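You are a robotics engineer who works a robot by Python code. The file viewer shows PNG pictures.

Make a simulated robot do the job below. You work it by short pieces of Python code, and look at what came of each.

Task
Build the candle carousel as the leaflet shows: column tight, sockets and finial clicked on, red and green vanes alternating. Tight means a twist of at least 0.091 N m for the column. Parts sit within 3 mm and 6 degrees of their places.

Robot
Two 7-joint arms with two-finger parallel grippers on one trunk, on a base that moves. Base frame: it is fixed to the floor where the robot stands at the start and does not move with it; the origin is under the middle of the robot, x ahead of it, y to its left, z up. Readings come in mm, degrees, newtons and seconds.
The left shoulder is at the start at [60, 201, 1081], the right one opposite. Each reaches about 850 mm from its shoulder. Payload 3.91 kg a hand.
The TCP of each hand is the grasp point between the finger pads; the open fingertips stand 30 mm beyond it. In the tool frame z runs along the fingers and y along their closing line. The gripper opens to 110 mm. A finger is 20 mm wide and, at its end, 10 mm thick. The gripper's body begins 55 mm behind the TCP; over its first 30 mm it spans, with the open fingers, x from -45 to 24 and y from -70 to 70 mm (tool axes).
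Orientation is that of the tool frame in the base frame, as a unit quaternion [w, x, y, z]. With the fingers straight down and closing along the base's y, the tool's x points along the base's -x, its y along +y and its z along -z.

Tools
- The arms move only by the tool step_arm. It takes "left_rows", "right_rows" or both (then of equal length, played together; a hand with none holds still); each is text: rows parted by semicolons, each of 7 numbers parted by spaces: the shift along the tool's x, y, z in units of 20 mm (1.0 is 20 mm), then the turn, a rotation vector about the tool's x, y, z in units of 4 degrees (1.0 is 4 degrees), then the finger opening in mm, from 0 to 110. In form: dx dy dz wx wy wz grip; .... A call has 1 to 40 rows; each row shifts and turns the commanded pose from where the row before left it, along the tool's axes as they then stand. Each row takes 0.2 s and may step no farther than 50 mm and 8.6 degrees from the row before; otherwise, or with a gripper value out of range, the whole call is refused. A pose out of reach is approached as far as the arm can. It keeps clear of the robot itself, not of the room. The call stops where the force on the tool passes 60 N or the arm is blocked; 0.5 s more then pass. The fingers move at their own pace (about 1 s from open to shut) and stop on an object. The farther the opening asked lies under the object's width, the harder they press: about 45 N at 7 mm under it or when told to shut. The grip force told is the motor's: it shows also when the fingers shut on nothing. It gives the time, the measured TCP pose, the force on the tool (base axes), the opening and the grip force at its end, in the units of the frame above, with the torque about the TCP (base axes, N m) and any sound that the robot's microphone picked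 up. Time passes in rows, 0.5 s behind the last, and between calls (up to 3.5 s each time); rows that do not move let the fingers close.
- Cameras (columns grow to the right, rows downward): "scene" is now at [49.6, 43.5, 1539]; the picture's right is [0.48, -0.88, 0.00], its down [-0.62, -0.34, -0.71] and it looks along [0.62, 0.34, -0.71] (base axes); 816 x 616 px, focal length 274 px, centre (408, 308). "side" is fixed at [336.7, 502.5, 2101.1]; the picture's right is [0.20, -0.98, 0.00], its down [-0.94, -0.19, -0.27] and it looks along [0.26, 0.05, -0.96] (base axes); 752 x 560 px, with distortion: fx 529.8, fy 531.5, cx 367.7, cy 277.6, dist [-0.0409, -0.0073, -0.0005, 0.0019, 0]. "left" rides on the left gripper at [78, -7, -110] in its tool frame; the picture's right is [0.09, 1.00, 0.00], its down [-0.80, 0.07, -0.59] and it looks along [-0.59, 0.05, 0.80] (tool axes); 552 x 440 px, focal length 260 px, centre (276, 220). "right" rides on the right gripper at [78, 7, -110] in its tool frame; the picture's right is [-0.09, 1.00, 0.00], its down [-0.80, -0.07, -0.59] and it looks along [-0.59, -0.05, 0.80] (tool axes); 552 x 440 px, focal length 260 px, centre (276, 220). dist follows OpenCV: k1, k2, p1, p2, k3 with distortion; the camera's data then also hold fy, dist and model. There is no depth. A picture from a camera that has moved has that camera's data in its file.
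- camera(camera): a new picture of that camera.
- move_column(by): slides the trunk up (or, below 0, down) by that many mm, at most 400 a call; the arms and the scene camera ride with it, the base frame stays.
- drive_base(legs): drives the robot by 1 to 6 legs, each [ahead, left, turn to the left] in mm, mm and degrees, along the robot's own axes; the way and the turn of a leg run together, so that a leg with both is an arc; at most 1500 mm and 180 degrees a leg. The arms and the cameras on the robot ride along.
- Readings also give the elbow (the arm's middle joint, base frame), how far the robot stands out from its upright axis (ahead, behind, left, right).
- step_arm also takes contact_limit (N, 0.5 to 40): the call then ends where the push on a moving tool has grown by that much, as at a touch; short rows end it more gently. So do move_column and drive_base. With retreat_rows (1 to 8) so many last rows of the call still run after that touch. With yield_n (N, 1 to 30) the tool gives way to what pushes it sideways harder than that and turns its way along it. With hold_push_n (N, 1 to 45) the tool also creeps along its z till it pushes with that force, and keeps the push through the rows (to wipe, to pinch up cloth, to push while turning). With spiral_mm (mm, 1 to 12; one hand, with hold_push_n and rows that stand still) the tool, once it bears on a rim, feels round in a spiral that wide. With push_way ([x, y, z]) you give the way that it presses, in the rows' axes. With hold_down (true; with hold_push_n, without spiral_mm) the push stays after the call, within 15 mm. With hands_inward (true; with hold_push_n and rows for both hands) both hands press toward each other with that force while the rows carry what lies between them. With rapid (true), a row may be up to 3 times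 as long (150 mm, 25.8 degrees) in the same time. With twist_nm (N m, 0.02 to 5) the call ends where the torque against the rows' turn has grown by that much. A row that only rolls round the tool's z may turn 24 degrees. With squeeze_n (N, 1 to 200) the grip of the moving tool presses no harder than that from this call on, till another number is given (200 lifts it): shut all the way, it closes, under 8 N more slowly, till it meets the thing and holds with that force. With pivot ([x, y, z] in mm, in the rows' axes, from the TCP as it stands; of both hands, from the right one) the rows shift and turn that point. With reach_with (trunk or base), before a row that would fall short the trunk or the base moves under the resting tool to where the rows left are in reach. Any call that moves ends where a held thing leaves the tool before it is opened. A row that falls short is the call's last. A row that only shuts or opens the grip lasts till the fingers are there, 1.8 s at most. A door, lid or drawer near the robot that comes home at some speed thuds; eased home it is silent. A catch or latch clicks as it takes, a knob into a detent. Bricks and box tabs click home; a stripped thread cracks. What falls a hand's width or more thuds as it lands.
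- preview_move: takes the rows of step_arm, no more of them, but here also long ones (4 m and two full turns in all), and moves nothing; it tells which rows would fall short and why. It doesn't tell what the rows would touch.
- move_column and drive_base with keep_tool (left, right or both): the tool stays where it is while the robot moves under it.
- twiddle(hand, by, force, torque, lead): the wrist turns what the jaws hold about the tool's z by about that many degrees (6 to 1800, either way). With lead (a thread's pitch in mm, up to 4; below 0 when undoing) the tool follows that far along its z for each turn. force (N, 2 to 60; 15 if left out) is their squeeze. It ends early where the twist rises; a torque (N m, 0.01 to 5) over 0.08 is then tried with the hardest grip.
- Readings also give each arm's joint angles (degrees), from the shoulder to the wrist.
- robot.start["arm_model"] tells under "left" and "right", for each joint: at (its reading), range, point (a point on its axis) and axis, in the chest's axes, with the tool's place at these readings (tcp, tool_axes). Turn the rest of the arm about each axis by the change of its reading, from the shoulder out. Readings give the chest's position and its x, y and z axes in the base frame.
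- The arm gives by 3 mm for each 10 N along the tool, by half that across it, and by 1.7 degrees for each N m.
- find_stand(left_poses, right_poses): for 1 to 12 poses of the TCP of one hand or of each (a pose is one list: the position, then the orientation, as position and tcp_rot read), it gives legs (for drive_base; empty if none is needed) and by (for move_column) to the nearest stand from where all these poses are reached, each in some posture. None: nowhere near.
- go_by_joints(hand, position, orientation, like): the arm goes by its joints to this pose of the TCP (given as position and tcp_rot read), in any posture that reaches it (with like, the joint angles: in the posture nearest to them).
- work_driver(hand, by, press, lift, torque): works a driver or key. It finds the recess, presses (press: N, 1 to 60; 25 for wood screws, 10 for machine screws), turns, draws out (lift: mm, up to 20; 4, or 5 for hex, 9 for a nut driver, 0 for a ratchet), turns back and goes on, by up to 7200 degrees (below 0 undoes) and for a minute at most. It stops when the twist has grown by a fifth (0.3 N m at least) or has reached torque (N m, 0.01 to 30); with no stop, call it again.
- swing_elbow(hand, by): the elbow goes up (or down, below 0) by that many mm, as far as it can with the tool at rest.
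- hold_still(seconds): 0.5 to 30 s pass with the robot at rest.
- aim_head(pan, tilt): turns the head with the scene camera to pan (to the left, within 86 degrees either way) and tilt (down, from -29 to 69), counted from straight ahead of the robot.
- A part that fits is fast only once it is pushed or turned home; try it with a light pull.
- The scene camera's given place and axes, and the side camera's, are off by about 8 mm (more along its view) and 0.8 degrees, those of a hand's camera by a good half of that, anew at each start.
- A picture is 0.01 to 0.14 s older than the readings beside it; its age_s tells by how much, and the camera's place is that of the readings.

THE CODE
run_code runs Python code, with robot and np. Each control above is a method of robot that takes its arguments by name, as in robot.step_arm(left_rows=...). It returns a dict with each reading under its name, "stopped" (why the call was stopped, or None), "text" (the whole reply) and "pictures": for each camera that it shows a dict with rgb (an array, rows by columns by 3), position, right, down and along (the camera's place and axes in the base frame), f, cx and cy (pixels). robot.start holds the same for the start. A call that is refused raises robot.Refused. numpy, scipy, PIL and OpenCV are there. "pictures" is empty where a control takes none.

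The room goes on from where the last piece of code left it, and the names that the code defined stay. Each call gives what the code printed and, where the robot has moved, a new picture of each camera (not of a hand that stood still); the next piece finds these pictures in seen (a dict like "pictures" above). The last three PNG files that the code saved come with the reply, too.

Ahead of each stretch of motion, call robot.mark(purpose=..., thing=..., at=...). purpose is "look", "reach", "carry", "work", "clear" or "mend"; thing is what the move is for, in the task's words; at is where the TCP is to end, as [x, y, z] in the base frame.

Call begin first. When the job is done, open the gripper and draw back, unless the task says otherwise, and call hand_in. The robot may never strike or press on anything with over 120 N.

Request:
begin()

```text
The code runs in /workdir/runs/start0.
time: 0.0
left_position: [307.7, 323.0, 1177.9]
left_tcp_rot: [-0.001, 0.0, 1.0, 0.0]
left_contact_force: [-0.6, -0.7, 0.0]
left_wrist_torque: [0.0, 0.03, 0.03]
left_grip_width: 109.9
left_gripper_force: 0.1
left_joint angles: [4.0, -11.2, 1.4, 102.3, -19.8, 88.1, -2.1]
left_elbow: [-5.3, 312.9, 1394.0]
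right_position: [378.1, -2.4, 1161.5]
right_tcp_rot: [0.0, -0.001, 1.0, 0.0]
right_contact_force: [0.0, 0.1, 0.4]
right_wrist_torque: [0.03, 0.0, 0.03]
right_grip_width: 109.8
right_gripper_force: 0.0
right_joint angles: [-39.3, 23.1, 3.5, 87.6, -16.1, 83.5, 46.4]
right_elbow: [164.1, -225.5, 1402.2]
trunk travel left (down, up): [-525.0, 65.0]
robot x, y, heading: [-2.1, -2.1, 0.1]
stands out: [430.0, 287.0, 393.0, 300.0]
chest position: [1.7, -0.4, 1080.6]
chest axes: [[1.0, 0.0, -0.0011], [0.0, 1.0, -0.0007], [0.0011, 0.0007, 1.0]]
head pan, tilt: [28.5, 44.9]
at 0 s; pictures: scene, right, left, side
```

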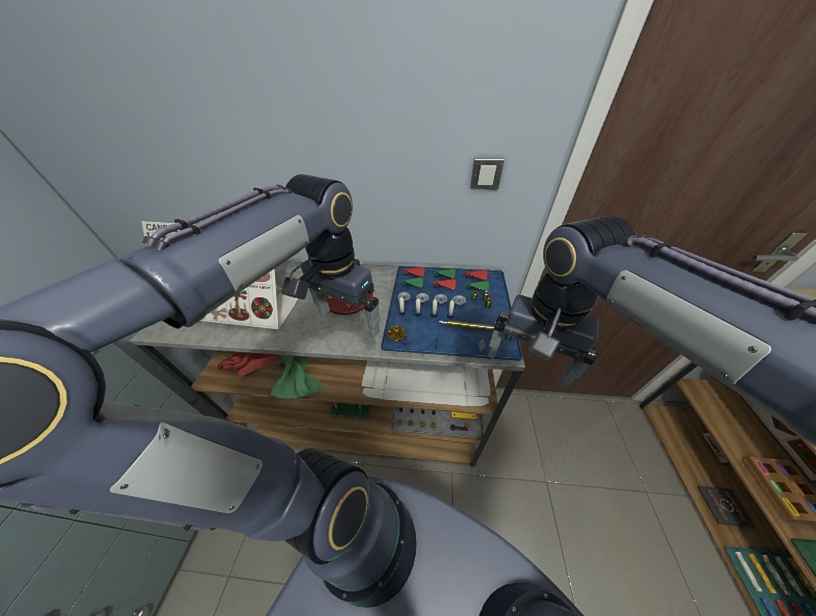

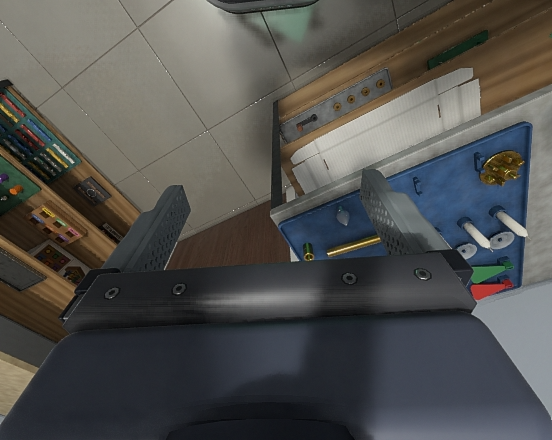

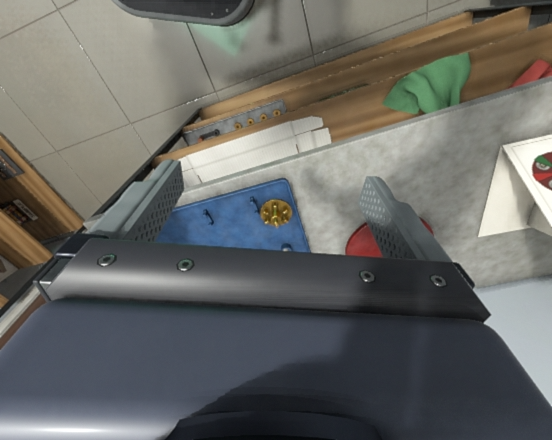

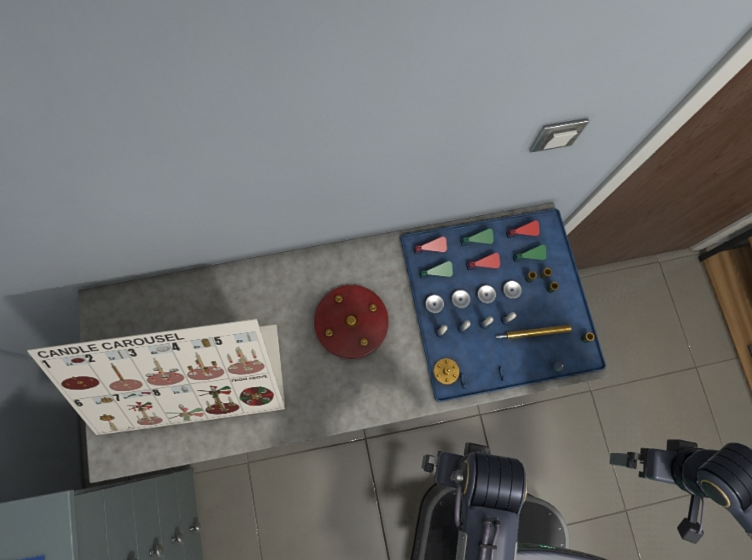

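```python
from PIL import Image
import cv2, os
print(os.getcwd())
S=robot.start
print(S.keys())
for k,p in S['pictures'].items():
    print(k,{a:(b if a!='rgb' else b.shape) for a,b in p.items()})
def crop(p,box,s,name):
    im=p['rgb'] if isinstance(p,dict) else p
    x0,y0,x1,y1=box
    c=cv2.resize(im[y0:y1,x0:x1],None,fx=s,fy=s,interpolation=cv2.INTER_CUBIC)
    Image.fromarray(c).save(name)
crop(S['pictures']['side'],(20,305,300,445),5,'a.png')
crop(S['pictures']['side'],(300,190,620,410),4,'b.png')
crop(S['pictures']['scene'],(130,200,540,380),3,'c.png')
print(S['arm_model'])
```

```text
/workdir/runs/start0
dict_keys(['stopped', 'text', 'time', 'left_position', 'left_tcp_rot', 'left_contact_force', 'left_wrist_torque', 'left_grip_width', 'left_gripper_force', 'left_joint angles', 'left_elbow', 'right_position', 'right_tcp_rot', 'right_contact_force', 'right_wrist_torque', 'right_grip_width', 'right_gripper_force', 'right_joint angles', 'right_elbow', 'trunk travel left (down, up)', 'robot x, y, heading', 'stands out', 'chest position', 'chest axes', 'head pan, tilt', 'pictures', 'arm_model'])
scene {'position': array([  49.6,   43.5, 1539. ]), 'right': array([ 4.779e-01, -8.784e-01,  1.000e-04]), 'down': array([-0.6209, -0.3378, -0.7073]), 'along': array([ 0.6214,  0.338 , -0.7069]), 'f': 273.9, 'cx': 408.0, 'cy': 308.0, 'age_s': 0.081, 'rgb': (616, 816, 3)}
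right {'position': array([ 298.9,    2.8, 1273. ]), 'right': array([ 0.0874,  0.9962, -0.001 ]), 'down': array([ 0.801 , -0.0697,  0.5945]), 'along': array([ 0.5921, -0.0527, -0.804 ]), 'f': 260.1, 'cx': 276.0, 'cy': 220.0, 'age_s': 0.073, 'rgb': (440, 552, 3)}
left {'position': array([ 229.9,  316.1, 1287.5]), 'right': array([-8.760e-02,  9.961e-01,  4.000e-04]), 'down': array([0.8012, 0.0702, 0.5943]), 'along': array([ 0.5919,  0.0523, -0.8043]), 'f': 260.1, 'cx': 276.0, 'cy': 220.0, 'age_s': 0.075, 'rgb': (440, 552, 3)}
side {'position': array([ 336.7,  502.5, 2101.1]), 'right': array([ 0.2   , -0.9798,  0.    ]), 'down': array([-0.9435, -0.1926, -0.2696]), 'along': array([ 0.2642,  0.0539, -0.963 ]), 'f': 529.8, 'cx': 367.7, 'cy': 277.6, 'fy': 531.5, 'dist': array([-0.0409, -0.0073, -0.0005,  0.0019,  0.    ]), 'model': 'radial', 'age_s': 0.068, 'rgb': (560, 752, 3)}
{'left': {'at': [3.98, -11.18, 1.37, 102.26, -19.78, 88.08, -2.11], 'range': [[-129.0, 129.0], [-84.0, 118.0], [-147.0, 147.0], [2.0, 152.0], [-164.0, 164.0], [-115.0, 115.0], [-172.0, 172.0]], 'point': [[59.0, 145.6, -150.8], [58.9, 200.7, 0.4], [39.1, 233.4, 94.3], [-6.8, 309.9, 313.5], [92.9, 313.6, 310.2], [304.8, 321.4, 303.4], [304.9, 321.4, 233.4]], 'axis': [[-0.001, 0.3423, 0.9396], [-0.069, 0.9373, -0.3415], [0.1944, -0.3231, -0.9262], [-0.0456, 0.9402, -0.3376], [-0.9988, -0.0368, 0.0324], [-0.0368, 0.9993, 0.0007], [-0.0011, -0.0007, 1.0]], 'slides': [False, False, False, False, False, False, False], 'tcp': [305.0, 321.5, 98.4], 'tool_axes': [[-1.0, 0.0, -0.0011], [0.0, 1.0, 0.0007], [0.0011, 0.0007, -1.0]]}, 'right': {'at': [-39.33, 23.06, 3.46, 87.64, -16.07, 83.52, 46.45], 'range': [[-129.0, 129.0], [-84.0, 118.0], [-147.0, 147.0], [2.0, 152.0], [-164.0, 164.0], [-115.0, 115.0], [-172.0, 172.0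]], 'point': [[59.0, -146.8, -151.0], [58.9, -202.1, 0.1], [89.5, -210.5, 96.5], [160.9, -230.2, 321.2], [229.2, -158.2, 310.1], [374.4, -5.3, 286.5], [374.5, -5.2, 216.5]], 'axis': [[0.001, 0.3435, -0.9392], [-0.6341, 0.7264, 0.265], [0.302, -0.0829, 0.9497], [-0.6759, 0.6839, 0.2746], [0.6842, 0.7208, -0.1112], [-0.7254, 0.6884, -0.0005], [0.0015, 0.0009, -1.0]], 'slides': [False, False, False, False, False, False, False], 'tcp': [374.7, -5.1, 81.5], 'tool_axes': [[-1.0, -0.0009, -0.0015], [-0.0009, 1.0, 0.0009], [0.0015, 0.0009, -1.0]]}}
at 0 s; pictures: a.png, b.png, c.png
```

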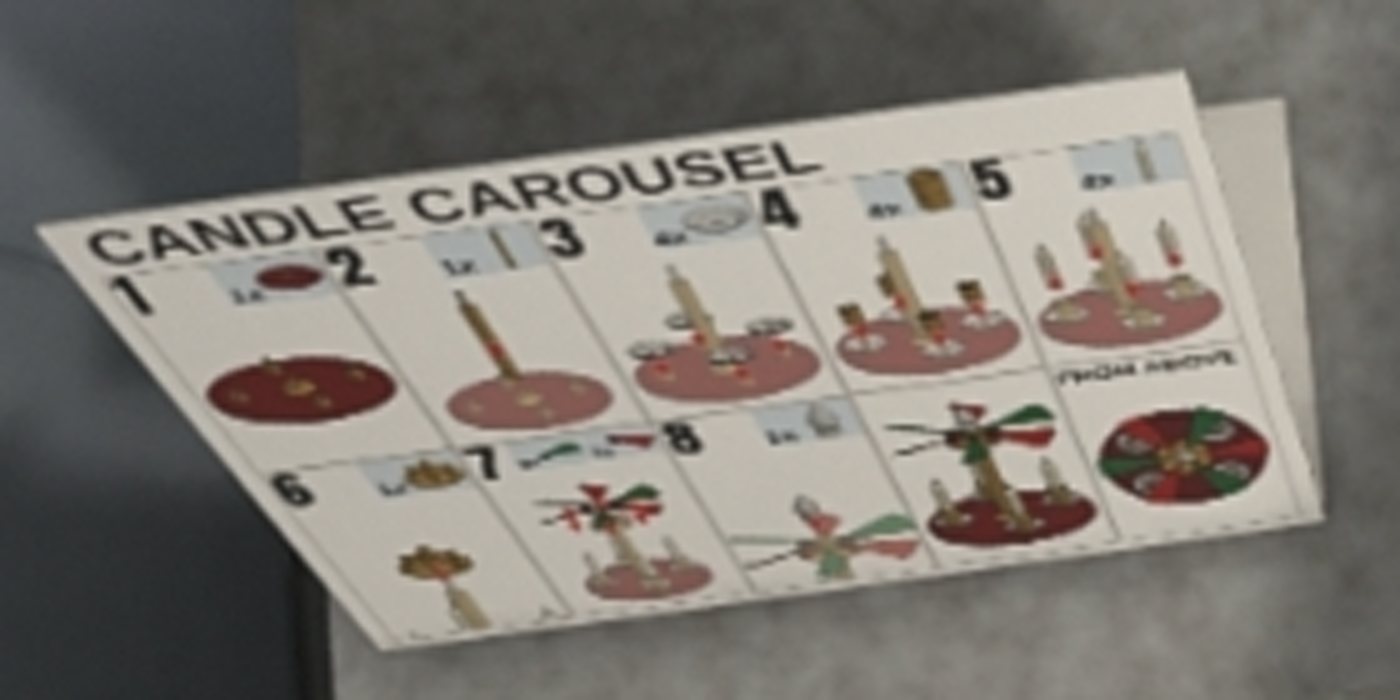

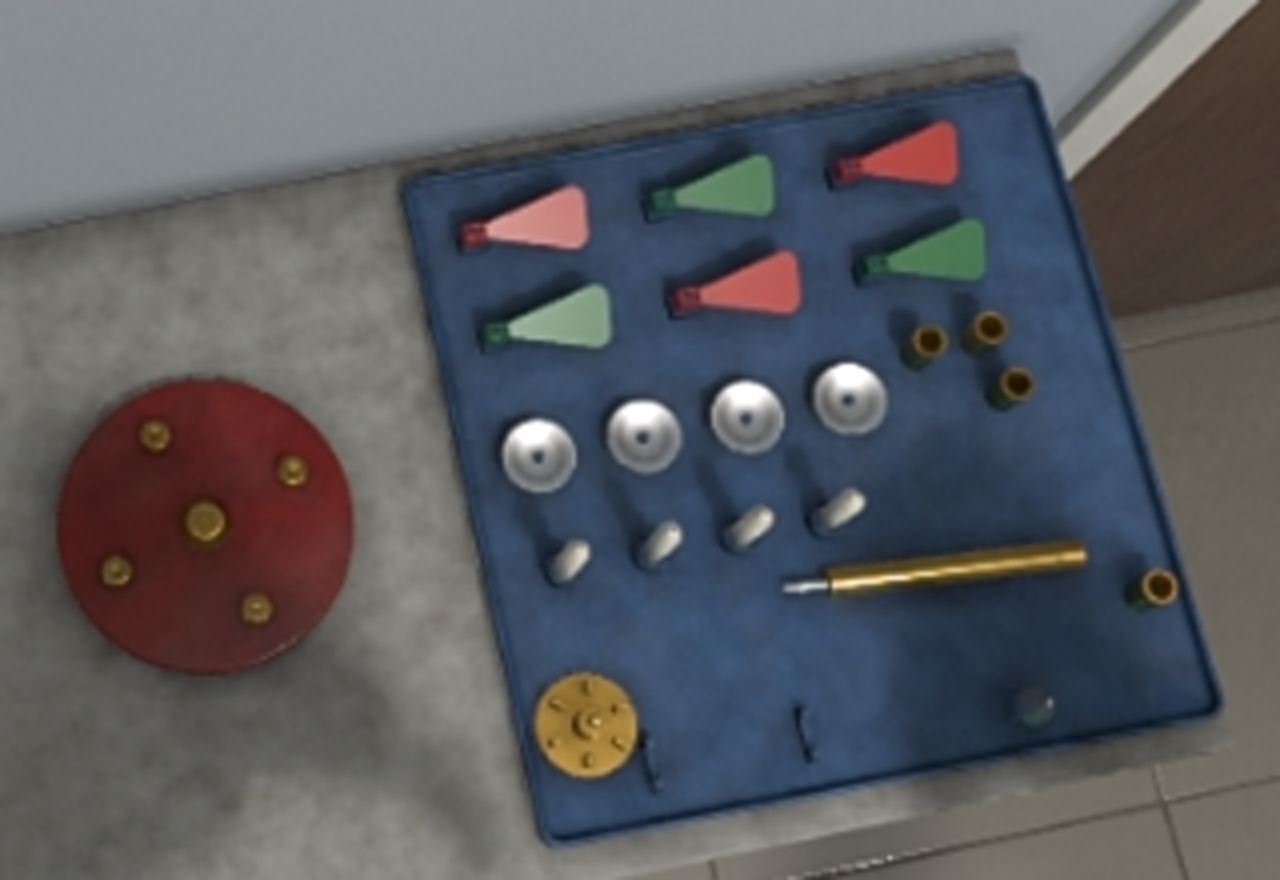

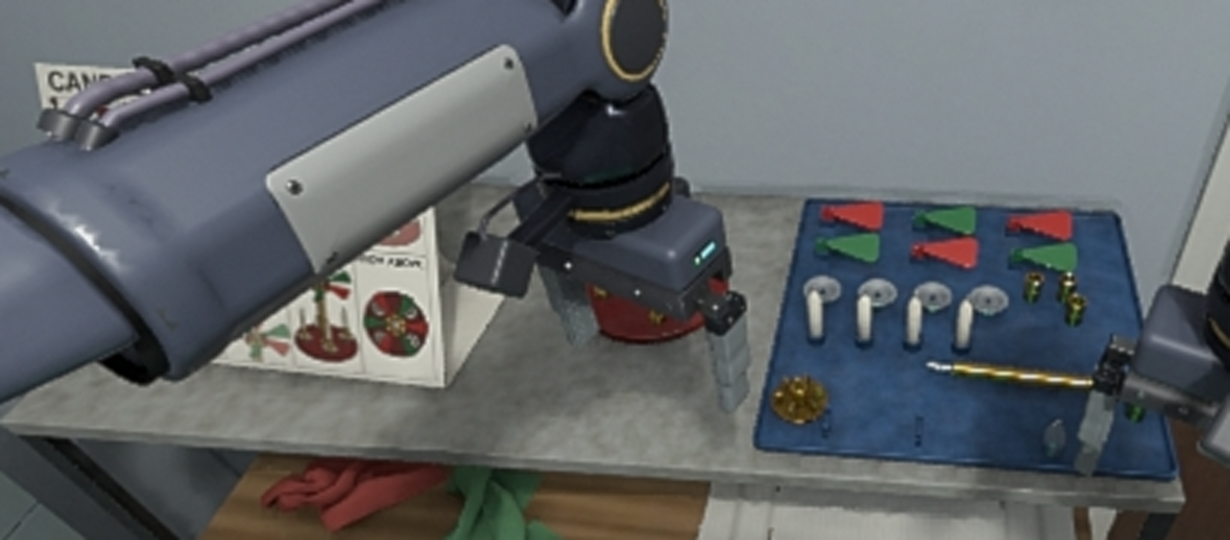

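```python
from scipy.spatial.transform import Rotation as Rot
np.set_printoptions(precision=2,suppress=True,linewidth=160)
def camR(p): 
    return np.array([p['right'],p['down'],p['along']],float)
def ray(p,u,v):
    if 'dist' in p:
        K=np.array([[p['f'],0,p['cx']],[0,p['fy'],p['cy']],[0,0,1]])
        x,y=cv2.undistortPoints(np.array([[[u,v]]],float),K,np.array(p['dist'],float))[0,0]
    else: x,y=(u-p['cx'])/p['f'],(v-p['cy'])/p['f']
    d=camR(p).T@np.array([x,y,1.]);return np.array(p['position'],float),d/np.linalg.norm(d)
def proj(p,X):
    X=np.atleast_2d(np.array(X,float))
    c=(X-p['position'])@camR(p).T
    if 'dist' in p:
        K=np.array([[p['f'],0,p['cx']],[0,p['fy'],p['cy']],[0,0,1]])
        r=cv2.projectPoints(c,np.zeros(3),np.zeros(3),K,np.array(p['dist'],float))[0][:,0]
    else: r=np.c_[p['cx']+p['f']*c[:,0]/c[:,2],p['cy']+p['f']*c[:,1]/c[:,2]]
    return r[0] if len(r)==1 else r
def onz(p,u,v,z):
    o,d=ray(p,u,v);return o+d*(z-o[2])/d[2]
def tri(*obs):
    A=np.zeros((3,3));b=np.zeros(3);rs=[]
    for p,u,v in obs:
        o,d=ray(p,u,v);M=np.eye(3)-np.outer(d,d);A+=M;b+=M@o;rs.append((o,M))
    X=np.linalg.solve(A,b);return X,[round(float(np.linalg.norm(M@(X-o))),1) for o,M in rs]
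P0=S['pictures']
sd=P0['side'];sc=P0['scene']
def b(u,v): return (sd,300+(u+.5)/4-.5,190+(v+.5)/4-.5)
def c(u,v): return (sc,130+(u+.5)/3-.5,200+(v+.5)/3-.5)
for n,bb,cc in [('trayFL',(548,842),(757,447)),('trayBL',(405,183),(808,202)),('trayBR',(1030,76),(1118,213)),('trayFR',(1220,712),(1178,478)),('hub',(587,725),(801,399)),('dish1',(539,456),(822,290)),('dish4',(849,400),(988,299)),('coltip',(784,588),(928,367)),('sock',(1016,385),(1077,301)),('candle4 top',(858,498),(965,299))]:
    print(n,*tri(b(*bb),c(*cc)))
crop(P0['right'],(270,110,552,310),4,'a.png')
crop(P0['left'],(150,130,552,270),3,'b.png')
print(robot.start['text'][:200])
```

```text
trayFL [432.13 352.79 879.71] [12.8, 12.8]
trayBL [799.21 504.23 885.12] [11.5, 11.5]
trayBR [934.97 138.55 908.38] [14.2, 14.2]
trayFR [573.31 -12.43 902.58] [15.6, 15.6]
hub [499.75 342.17 888.22] [13.2, 13.2]
dish1 [644.25 396.66 899.75] [11.8, 11.8]
dish4 [710.77 223.33 908.26] [13.2, 13.2]
coltip [596.83 243.82 895.31] [12.7, 12.7]
sock [732.23 133.22 928.12] [13.6, 13.6]
candle4 top [637.72 226.34 967.7 ] [11.5, 11.5]
time: 0.0
left_position: [307.7, 323.0, 1177.9]
left_tcp_rot: [-0.001, 0.0, 1.0, 0.0]
left_contact_force: [-0.6, -0.7, 0.0]
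left_wrist_torque: [0.0, 0.03, 0.03]
left_grip_width: 109.9
left_gripper_for
at 0 s; pictures: a.png, b.png
```

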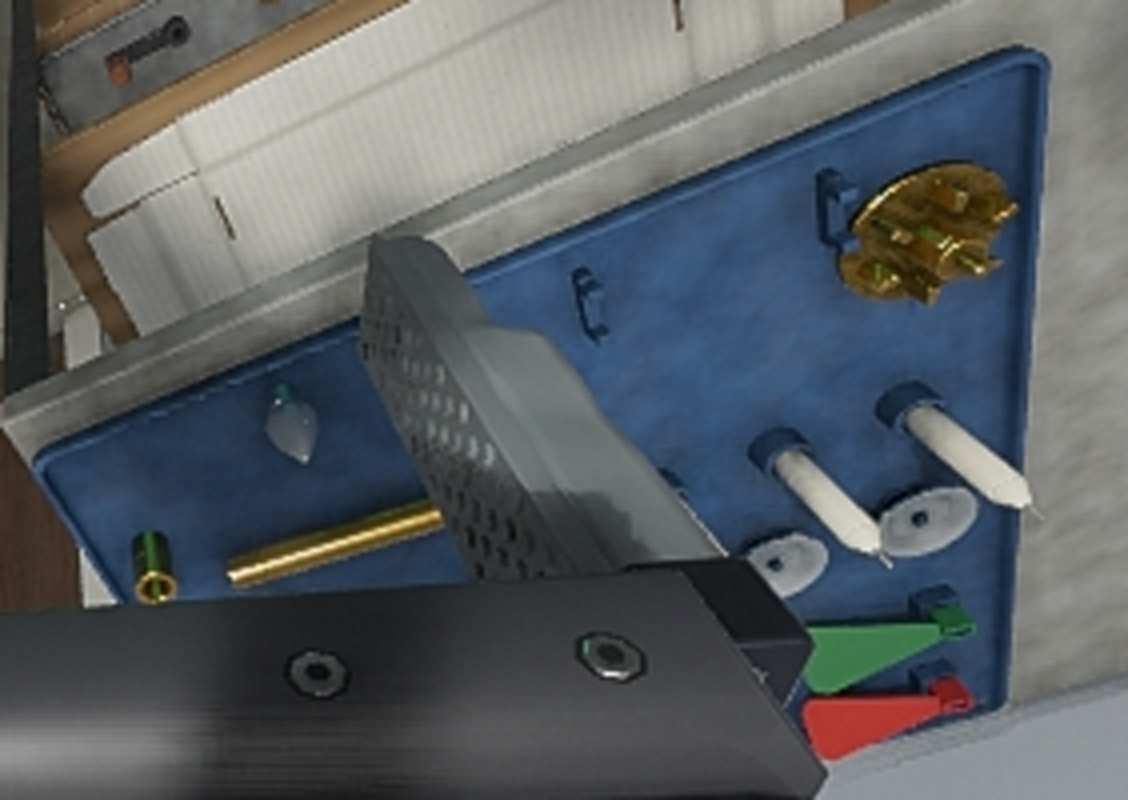

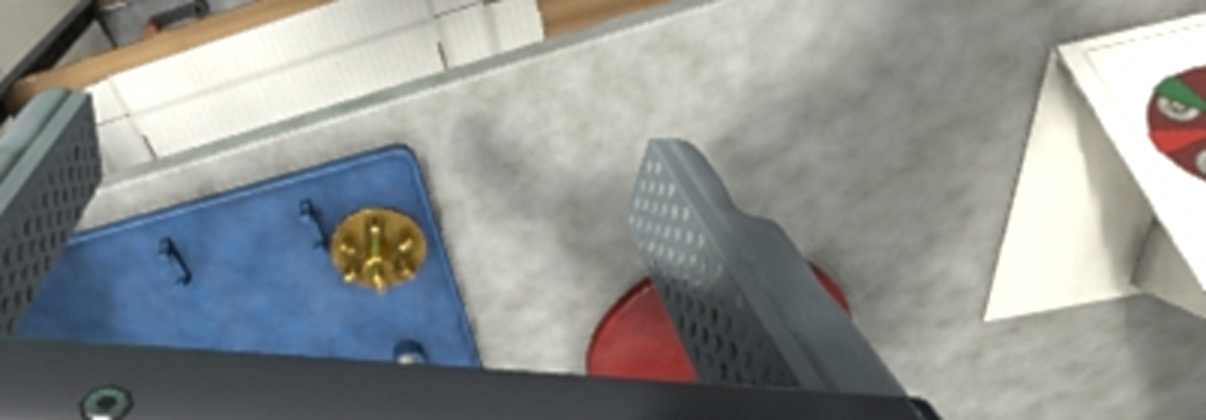

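```python
def avgcam(name,n=6):
    ps=[robot.camera(camera=name)['pictures'][name] for i in range(n)]
    p=dict(ps[-1]);p['rgb']=np.mean([q['rgb'].astype(float) for q in ps],0).round().astype(np.uint8)
    print('noise',np.std(ps[0]['rgb'].astype(float)-ps[-1]['rgb']))
    return p
def gcrop(p,box,s,name,step=10,marks=None,gam=1.0):
    im=p['rgb'] if isinstance(p,dict) else p
    x0,y0,x1,y1=box
    c=cv2.resize(im[y0:y1,x0:x1],None,fx=s,fy=s,interpolation=cv2.INTER_CUBIC)
    if gam!=1: c=(255*(c/255.)**gam).astype(np.uint8)
    c=np.ascontiguousarray(c)
    if step:
        for x in range((x0//step+1)*step,x1,step):
            X=int((x-x0+.5)*s);cv2.line(c,(X,0),(X,8),(255,255,0),1);cv2.putText(c,str(x),(X-12,20),0,.35,(255,255,0),1)
        for y in range((y0//step+1)*step,y1,step):
            Y=int((y-y0+.5)*s);cv2.line(c,(0,Y),(8,Y),(255,255,0),1);cv2.putText(c,str(y),(10,Y+4),0,.35,(255,255,0),1)
    if marks is not None:
        for u,v in np.atleast_2d(marks):
            cv2.circle(c,(int(round((u-x0+.5)*s-.5)),int(round((v-y0+.5)*s-.5))),2,(255,0,255),-1)
    if name: Image.fromarray(c).save(name)
    return c
sd0=avgcam('side');sc0=avgcam('scene');r0=avgcam('right')
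print(sd0['position'],sc0['position'],r0['position'])
# rectified leaflet
src=np.float32([[27.5,349.5],[257,319],[284.5,408.5],[96,434.5]]);dst=np.float32([[0,0],[1400,0],[1400,900],[0,900]])
Image.fromarray(cv2.warpPerspective(sd0['rgb'],cv2.getPerspectiveTransform(src,dst),(1400,900),flags=cv2.INTER_LANCZOS4)).save('a.png')
gcrop(sc0,(375,258,530,368),8,'b.png',gam=.8)
gcrop(r0,(440,140,540,305),7,'c.png',gam=.8);
```

```text
noise 1.0979090903028452
noise 1.0809901221363016
noise 1.4263483749264947
[ 336.7  502.5 2101.1] [  49.6   43.5 1539. ] [ 298.9    2.8 1273. ]
at 0 s; pictures: a.png, b.png, c.png
```

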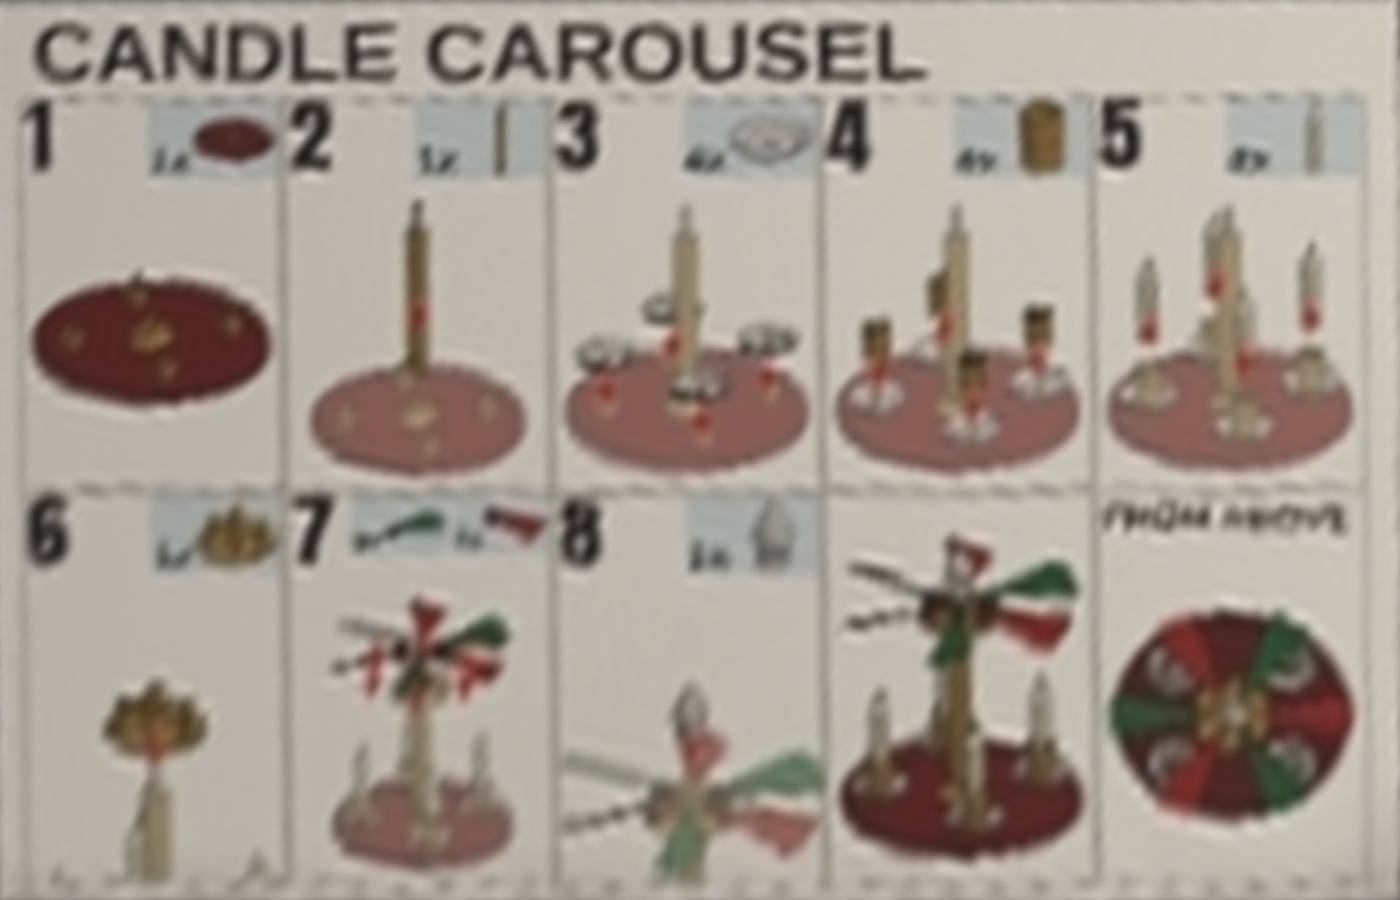

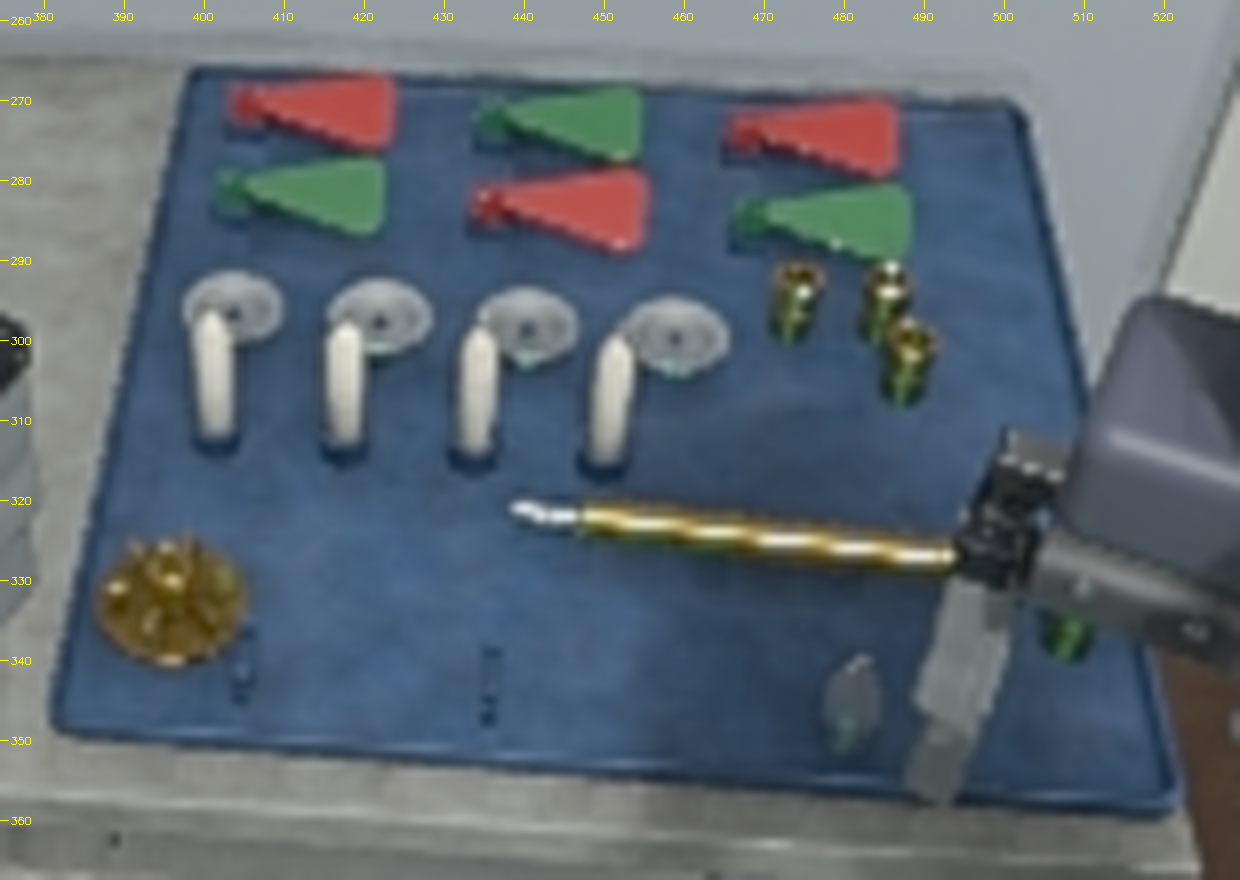

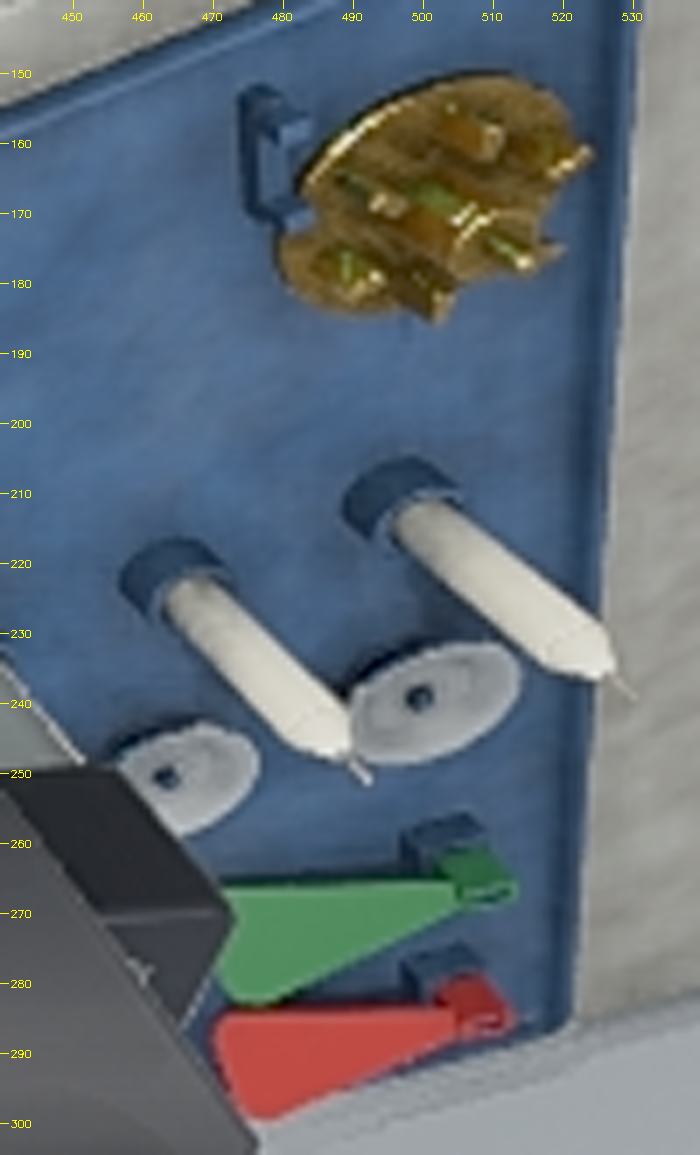

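```python
l0=avgcam('left')
gcrop(sd0,(395,200,615,405),6,'a.png',gam=.8)
gcrop(r0,(265,115,540,275),5,'b.png',gam=.8)
gcrop(l0,(160,165,340,260),7,'c.png',gam=.9);
```

```text
noise 1.2601128462839835
at 0 s; pictures: a.png, b.png, c.png
```

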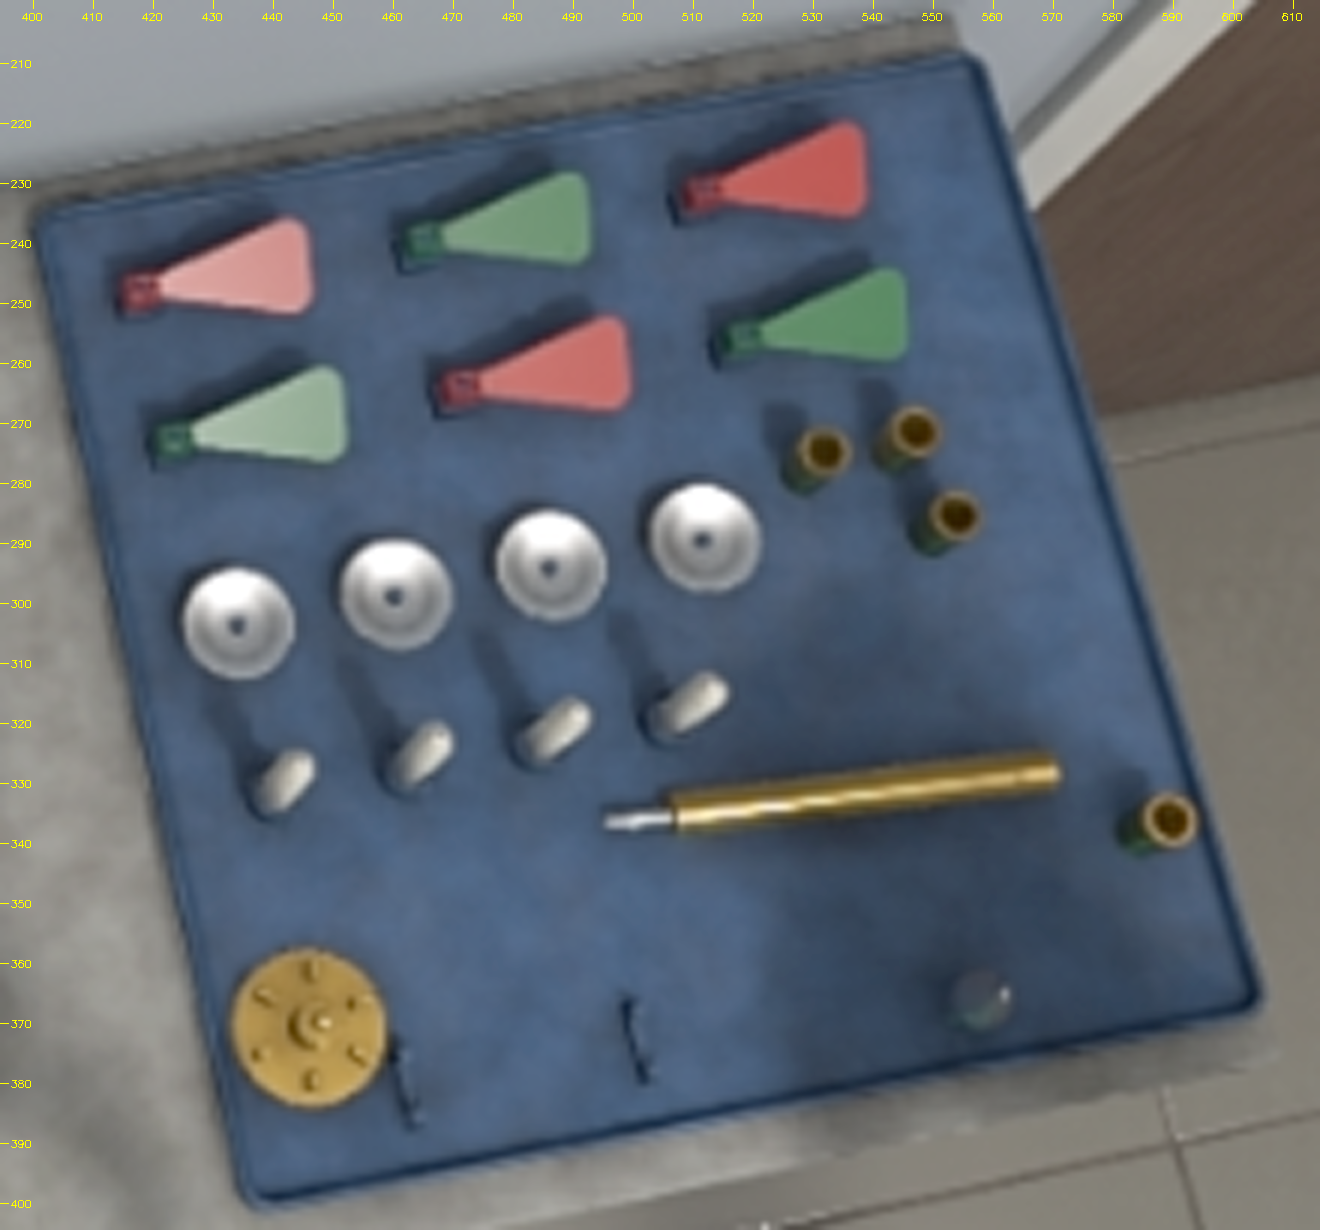

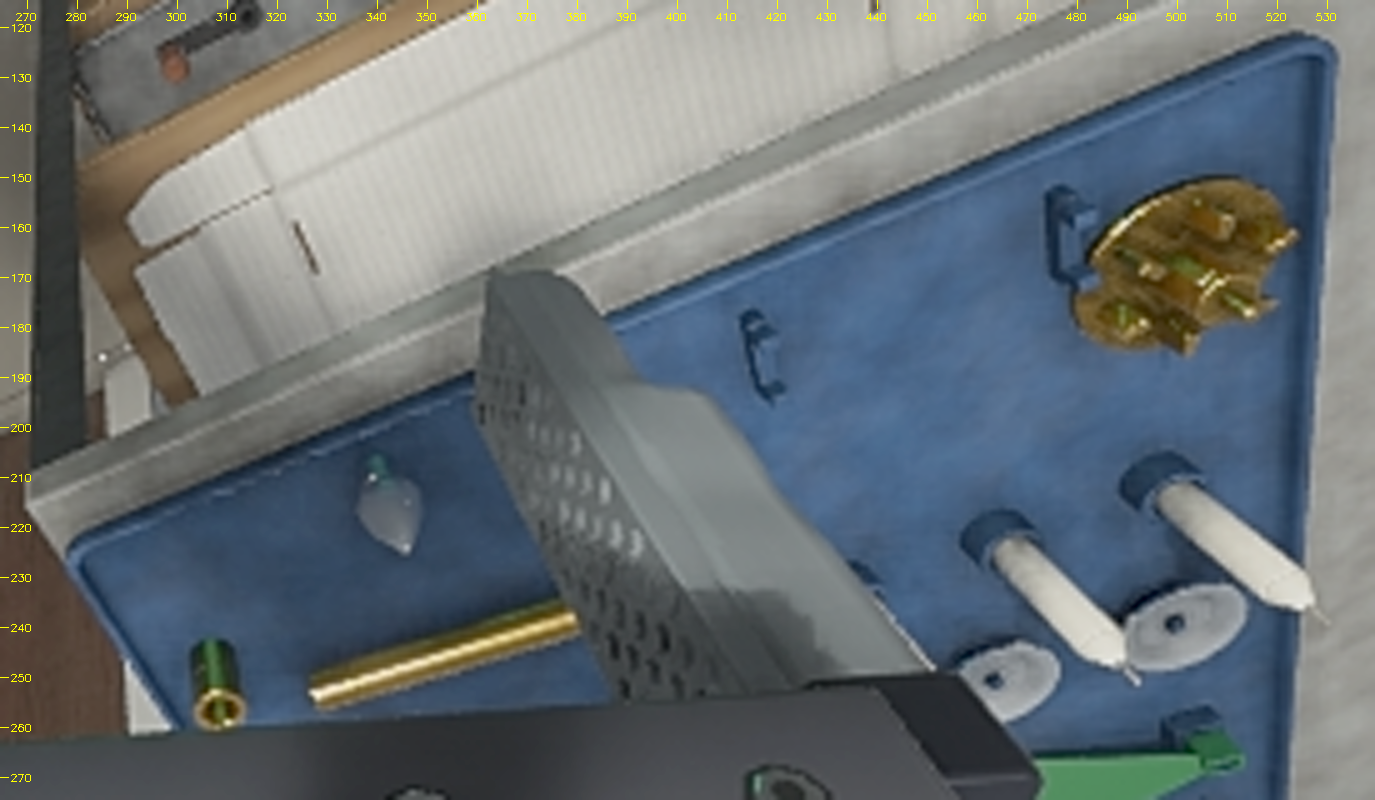

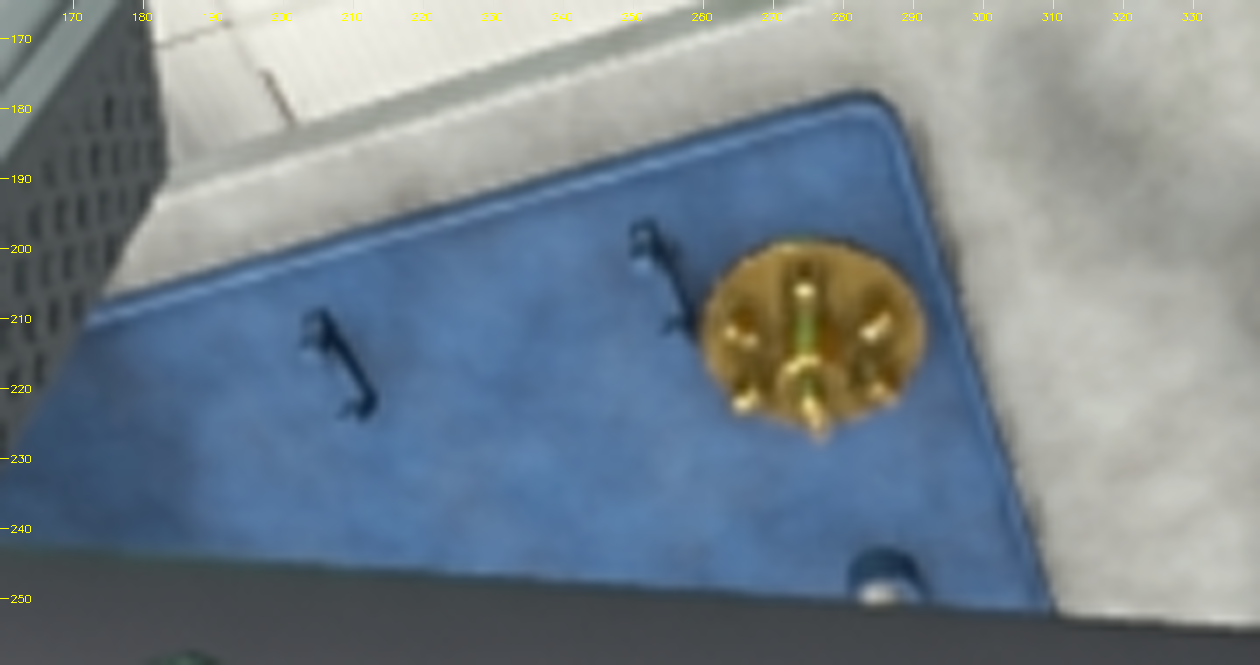

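```python
from scipy.optimize import least_squares
PIC={}; OBS=[]   # PIC[name]=(cam,pic); OBS=(picname,point,u,v,sigma)
CAL={k:np.zeros(6) for k in ['side','scene','left','right']}
def orth(M):
    U,_,V=np.linalg.svd(M);return U@V
def corr(p,cam,e=None):
    e=CAL[cam] if e is None else e
    R=orth(camR(p)); q=dict(p)
    q['position']=np.array(p['position'],float)+R.T@e[:3]
    R2=Rot.from_rotvec(np.radians(e[3:])).as_matrix().T@R
    q['right'],q['down'],q['along']=R2
    return q
def cp(n): return corr(PIC[n][1],PIC[n][0])
PIC.update(sd0=('side',sd0),sc0=('scene',sc0),r0=('right',r0),l0=('left',l0))
def add(pic,org,s,d,sig=.6):
    for k,(X,Y) in d.items():
        OBS.append((pic,k,org[0]+(X+.5)/s-.5,org[1]+(Y+.5)/s-.5,sig))
add('sd0',(395,200),6,dict(d1=(238,625),d2=(394,596),d3=(549,568),d4=(702,540),ctip=(605,823),csh=(675,816),cend=(1060,770),sA=(825,451),sB=(916,430),sC=(957,515),sD=(1171,819),v1=(143,289),v2=(427,239),v3=(705,191),v4=(175,439),v5=(462,385),v6=(745,335),hubtop=(326,1021),clip2=(636,1040),clip1=(406,1082)))
add('sd0',(395,200),6,dict(tFL=(247,1203),tFR=(1260,1003),tBL=(35,215),tBR=(975,55),fin=(998,994),c1=(303,763),c2=(441,736),c3=(580,712),c4=(718,686)),1.)
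add('sc0',(375,258),8,dict(d2=(380,322),d3=(527,329),d4=(675,339),ctip=(511,509),csh=(581,517),sA=(799,274),sB=(889,274),sC=(912,335),v1=(247,98),v2=(492,113),v3=(746,126),v4=(230,181),v5=(489,198),v6=(753,211),clip2=(491,686)))
add('sc0',(375,258),8,dict(tFL=(53,725),tFR=(1180,803),tBL=(192,68),tBR=(1020,103),fin=(864,657),hubtop=(166,541),c1=(211,310),c2=(346,320),c3=(483,327),c4=(621,335)),1.)
add('r0',(265,115),5,dict(d1=(1175,623),d2=(994,680),cend=(313,696),sD=(220,709),hubtop=(1252,311),v4=(1222,758),fin=(406,553),c1=(1310,606),c2=(1124,666),clip2=(764,357),clip1=(1072,238)))
add('r0',(265,115),5,dict(tFL=(1328,42),tFR=(68,553)),1.)
add('r0',(440,140),7,dict(v1=(485,1018)))
add('l0',(160,165),7,dict(hubtop=(817,428),clip2=(340,365),clip1=(665,278),tFL=(880,100)),1.)
PTS={}
EXTRA=[]
def bundle(verbose=True):
    cams=list(CAL); cnt={}
    for o in OBS: cnt.setdefault(o[1],[]).append(o)
    names=[k for k in cnt if len(cnt[k])>=2]
    X0=[PTS[k] if k in PTS else tri(*[(cp(o[0]),o[2],o[3]) for o in cnt[k]])[0] for k in names]
    bypic={}
    for o in OBS:
        if o[1] in names: bypic.setdefault(o[0],[]).append(o)
    def res(x,det=False):
        E={c:x[6*i:6*i+6] for i,c in enumerate(cams)};X=dict(zip(names,x[6*len(cams):].reshape(-1,3)))
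        r=[];D=[]
        for pn,os_ in bypic.items():
            q=corr(PIC[pn][1],PIC[pn][0],E[PIC[pn][0]])
            uv=np.atleast_2d(proj(q,[X[o[1]] for o in os_]))
            d=uv-np.array([o[2:4] for o in os_]);r.append((d/np.array([o[4] for o in os_])[:,None]).ravel())
            if det: D+=[(pn,o[1],dd) for o,dd in zip(os_,d)]
        for c in cams:
            s=[5,5,8,.5,.5,.5] if c in('side','scene') else [2.7,2.7,4,.3,.3,.3]
            r.append(E[c]/s)
        for f in EXTRA: r.append(np.atleast_1d(f(X,E)))
        return D if det else np.concatenate(r)
    x0=np.r_[np.concatenate([CAL[c] for c in cams]),np.ravel(X0)]
    s=least_squares(res,x0,loss='soft_l1',f_scale=2.)
    for i,c in enumerate(cams): CAL[c]=s.x[6*i:6*i+6]
    PTS.update(zip(names,s.x[6*len(cams):].reshape(-1,3)))
    C=np.sqrt(np.diag(np.linalg.pinv(s.jac.T@s.jac)))
    if verbose:
        for i,c in enumerate(cams): print(c,CAL[c],'+-',C[6*i:6*i+6])
        D=res(s.x,True);print('rms',np.sqrt(np.mean([d[2]**2 for d in D])))
        print([(d[0],d[1],d[2].round(1).tolist()) for d in D if np.abs(d[2]).max()>1.3])
def level(names,s=1.):
    def f(X,E):
        z=np.array([X[k][2] for k in names if k in X]);return (z-z.mean())/s
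    return f
EXTRA+=[level(['d1','d2','d3','d4']),level(['v1','v2','v3','v4','v5','v6']),level(['sA','sB','sC','sD']),level(['tFL','tFR','tBL','tBR']),level(['c1','c2','c3','c4'])]
bundle()
for k,v in PTS.items(): print(k,v)
q=cp('sd0');zt=PTS['tFL'][2]-6
for n,uv in dict(base=(351.2,320.2),tabFL=(89,481),tabFR=(607,375),tabBR=(553,201),tabBL=(79,288),leafR=(284.5,408.5),leafL=(96,434.5),leafBack=(276,325)).items(): print(n,onz(q,*uv,zt))
```

```text
side [ 1.97 -2.32 -3.96  0.29  0.59 -0.56] +- [4.7  4.72 6.88 0.27 0.25 0.28]
scene [-1.2  -0.33  2.36  0.03 -0.3   0.59] +- [3.86 3.8  4.61 0.26 0.28 0.3 ]
left [-0.75  0.44  2.07 -0.06 -0.06 -0.02] +- [2.36 2.3  3.85 0.27 0.27 0.29]
right [ 0.54 -1.4  -2.28  0.11  0.03 -0.11] +- [2.37 2.31 3.64 0.25 0.26 0.23]
rms 0.34953662773779576
[('l0', 'hubtop', [-1.1, -2.7])]
d1 [647.86 391.95 903.47]
d2 [671.94 334.36 903.53]
d3 [695.8  276.82 903.63]
d4 [719.51 219.37 903.59]
ctip [600.5  241.06 902.86]
csh [608.62 215.15 903.58]
cend [656.55  71.64 905.89]
sA [758.03 181.98 925.57]
sB [774.2  148.18 925.7 ]
sC [743.16 128.67 925.66]
sD [641.39  34.26 925.38]
v1 [771.65 453.84 913.3 ]
v2 [816.1  346.51 913.02]
v3 [860.38 239.55 913.01]
v4 [713.58 430.06 913.05]
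v5 [758.88 323.12 912.97]
v6 [803.36 215.96 913.07]
hubtop [501.48 337.49 929.13]
clip2 [522.66 215.59 897.32]
clip1 [488.15 299.64 898.6 ]
tFL [432.76 349.03 897.89]
tFR [584.97 -17.74 897.85]
tBL [799.19 500.83 897.82]
tBR [951.48 133.96 897.99]
fin [562.46  94.4  938.14]
c1 [585.72 365.51 965.47]
c2 [606.27 318.05 965.64]
c3 [625.94 269.31 965.64]
c4 [646.14 220.85 965.65]
base [571.51 573.82 891.89]
tabFL [ 103.13 1056.97  891.89]
tabFR [568.51 -27.08 891.89]
tabBR [972.52 144.44 891.89]
tabBL [ 509.88 1227.15  891.89]
leafR [344.98 676.63 891.89]
leafL [ 199.77 1073.61  891.89]
leafBack [523.75 742.3  891.89]
at 0 s; pictures: none, as the robot has not moved
```

```python
gcrop(sd0,(395,425,752,560),4,'a.png',step=20,gam=.6)
im=np.vstack([gcrop(l0,(80,0,330,60),4,None,step=20,gam=.6),gcrop(r0,(130,0,380,60),4,None,step=20,gam=.6)]);Image.fromarray(im).save('b.png')
im=np.hstack([gcrop(sc0,(270,170,400,350),5,None,step=20,gam=.6),gcrop(sc0,(485,215,615,395),5,None,step=20,gam=.6)]);Image.fromarray(im).save('c.png')
TH=np.radians(22.5);U=np.array([np.cos(TH),np.sin(TH),0]);V=np.array([-np.sin(TH),np.cos(TH),0]);Z=np.array([0,0,1.])
TR=np.array([U,V,Z])
def W(u,v,z): return u*U+v*V+z*Z
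def T(X): return np.array(X)@TR.T
for k,v in PTS.items(): print(k,T(v))
for z in (100,200,300,400):
    print(z,[onz(cp('l0'),*uv,z)[:2].round() for uv in[(112,0),(130,13),(215,26),(240,20),(255,0)]],[onz(cp('r0'),*uv,z)[:2].round() for uv in[(206,0),(228,13),(310,3)]],[onz(cp('sd0'),*uv,z)[:2].round() for uv in[(410,556),(420,505),(440,484),(540,497),(565,520),(567,545)]])
```

```text
d1 [748.54 114.19 903.47]
d2 [748.75  51.77 903.53]
d3 [748.77 -10.52 903.63]
d4 [748.69 -72.67 903.59]
ctip [647.04  -7.09 902.86]
csh [644.63 -34.14 903.58]
cend [ 633.99 -185.06  905.89]
sA [ 769.97 -121.96  925.57]
sB [ 771.97 -159.38  925.7 ]
sC [ 735.83 -165.52  925.66]
sD [ 605.67 -213.8   925.38]
v1 [886.59 123.99 913.3 ]
v2 [886.58   7.83 913.02]
v3 [ 886.56 -107.94  913.01]
v4 [823.84 124.25 913.05]
v5 [824.77   8.11 912.97]
v6 [ 824.85 -107.92  913.07]
hubtop [592.46 119.89 929.13]
clip2 [565.37  -0.84 897.32]
clip1 [565.65  90.02 898.6 ]
tFL [533.39 156.85 897.89]
tFR [ 533.65 -240.24  897.85]
tBL [930.02 156.87 897.82]
tBR [ 930.32 -240.35  897.99]
fin [ 555.77 -128.03  938.14]
c1 [681.01 113.54 965.47]
c2 [681.83  61.83 965.64]
c3 [681.35   9.27 965.64]
c4 [681.47 -43.23 965.65]
100 [array([ 205., -262.]), array([ 236., -208.]), array([247.,  92.]), array([222., 183.]), array([162., 235.])] [array([ 197., -233.]), array([ 238., -164.]), array([236., 125.])] [array([-45., 245.]), array([126., 242.]), array([209., 185.]), array([ 237., -174.]), array([ 178., -272.]), array([  98., -289.])]
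200 [array([ 207., -214.]), array([ 236., -164.]), array([246., 111.]), array([222., 194.]), array([167., 242.])] [array([ 205., -212.]), array([ 243., -149.]), array([241., 115.])] [array([-26., 258.]), array([136., 255.]), array([216., 200.]), array([ 242., -140.]), array([ 186., -233.]), array([ 110., -250.])]
300 [array([ 210., -165.]), array([ 235., -120.]), array([244., 130.]), array([223., 205.]), array([173., 249.])] [array([ 214., -192.]), array([ 248., -135.]), array([246., 105.])] [array([ -7., 271.]), array([147., 268.]), array([222., 216.]), array([ 247., -107.]), array([ 194., -195.]), array([ 122., -210.])]
400 [array([ 212., -116.]), array([235., -76.]), array([243., 149.]), array([224., 217.]), array([179., 255.])] [array([ 222., -172.]), array([ 253., -121.]), array([251.,  94.])] [array([ 12., 284.]), array([157., 281.]), array([229., 232.]), array([252., -73.]), array([ 202., -156.]), array([ 134., -171.])]
at 0 s; pictures: a.png, b.png, c.png
```

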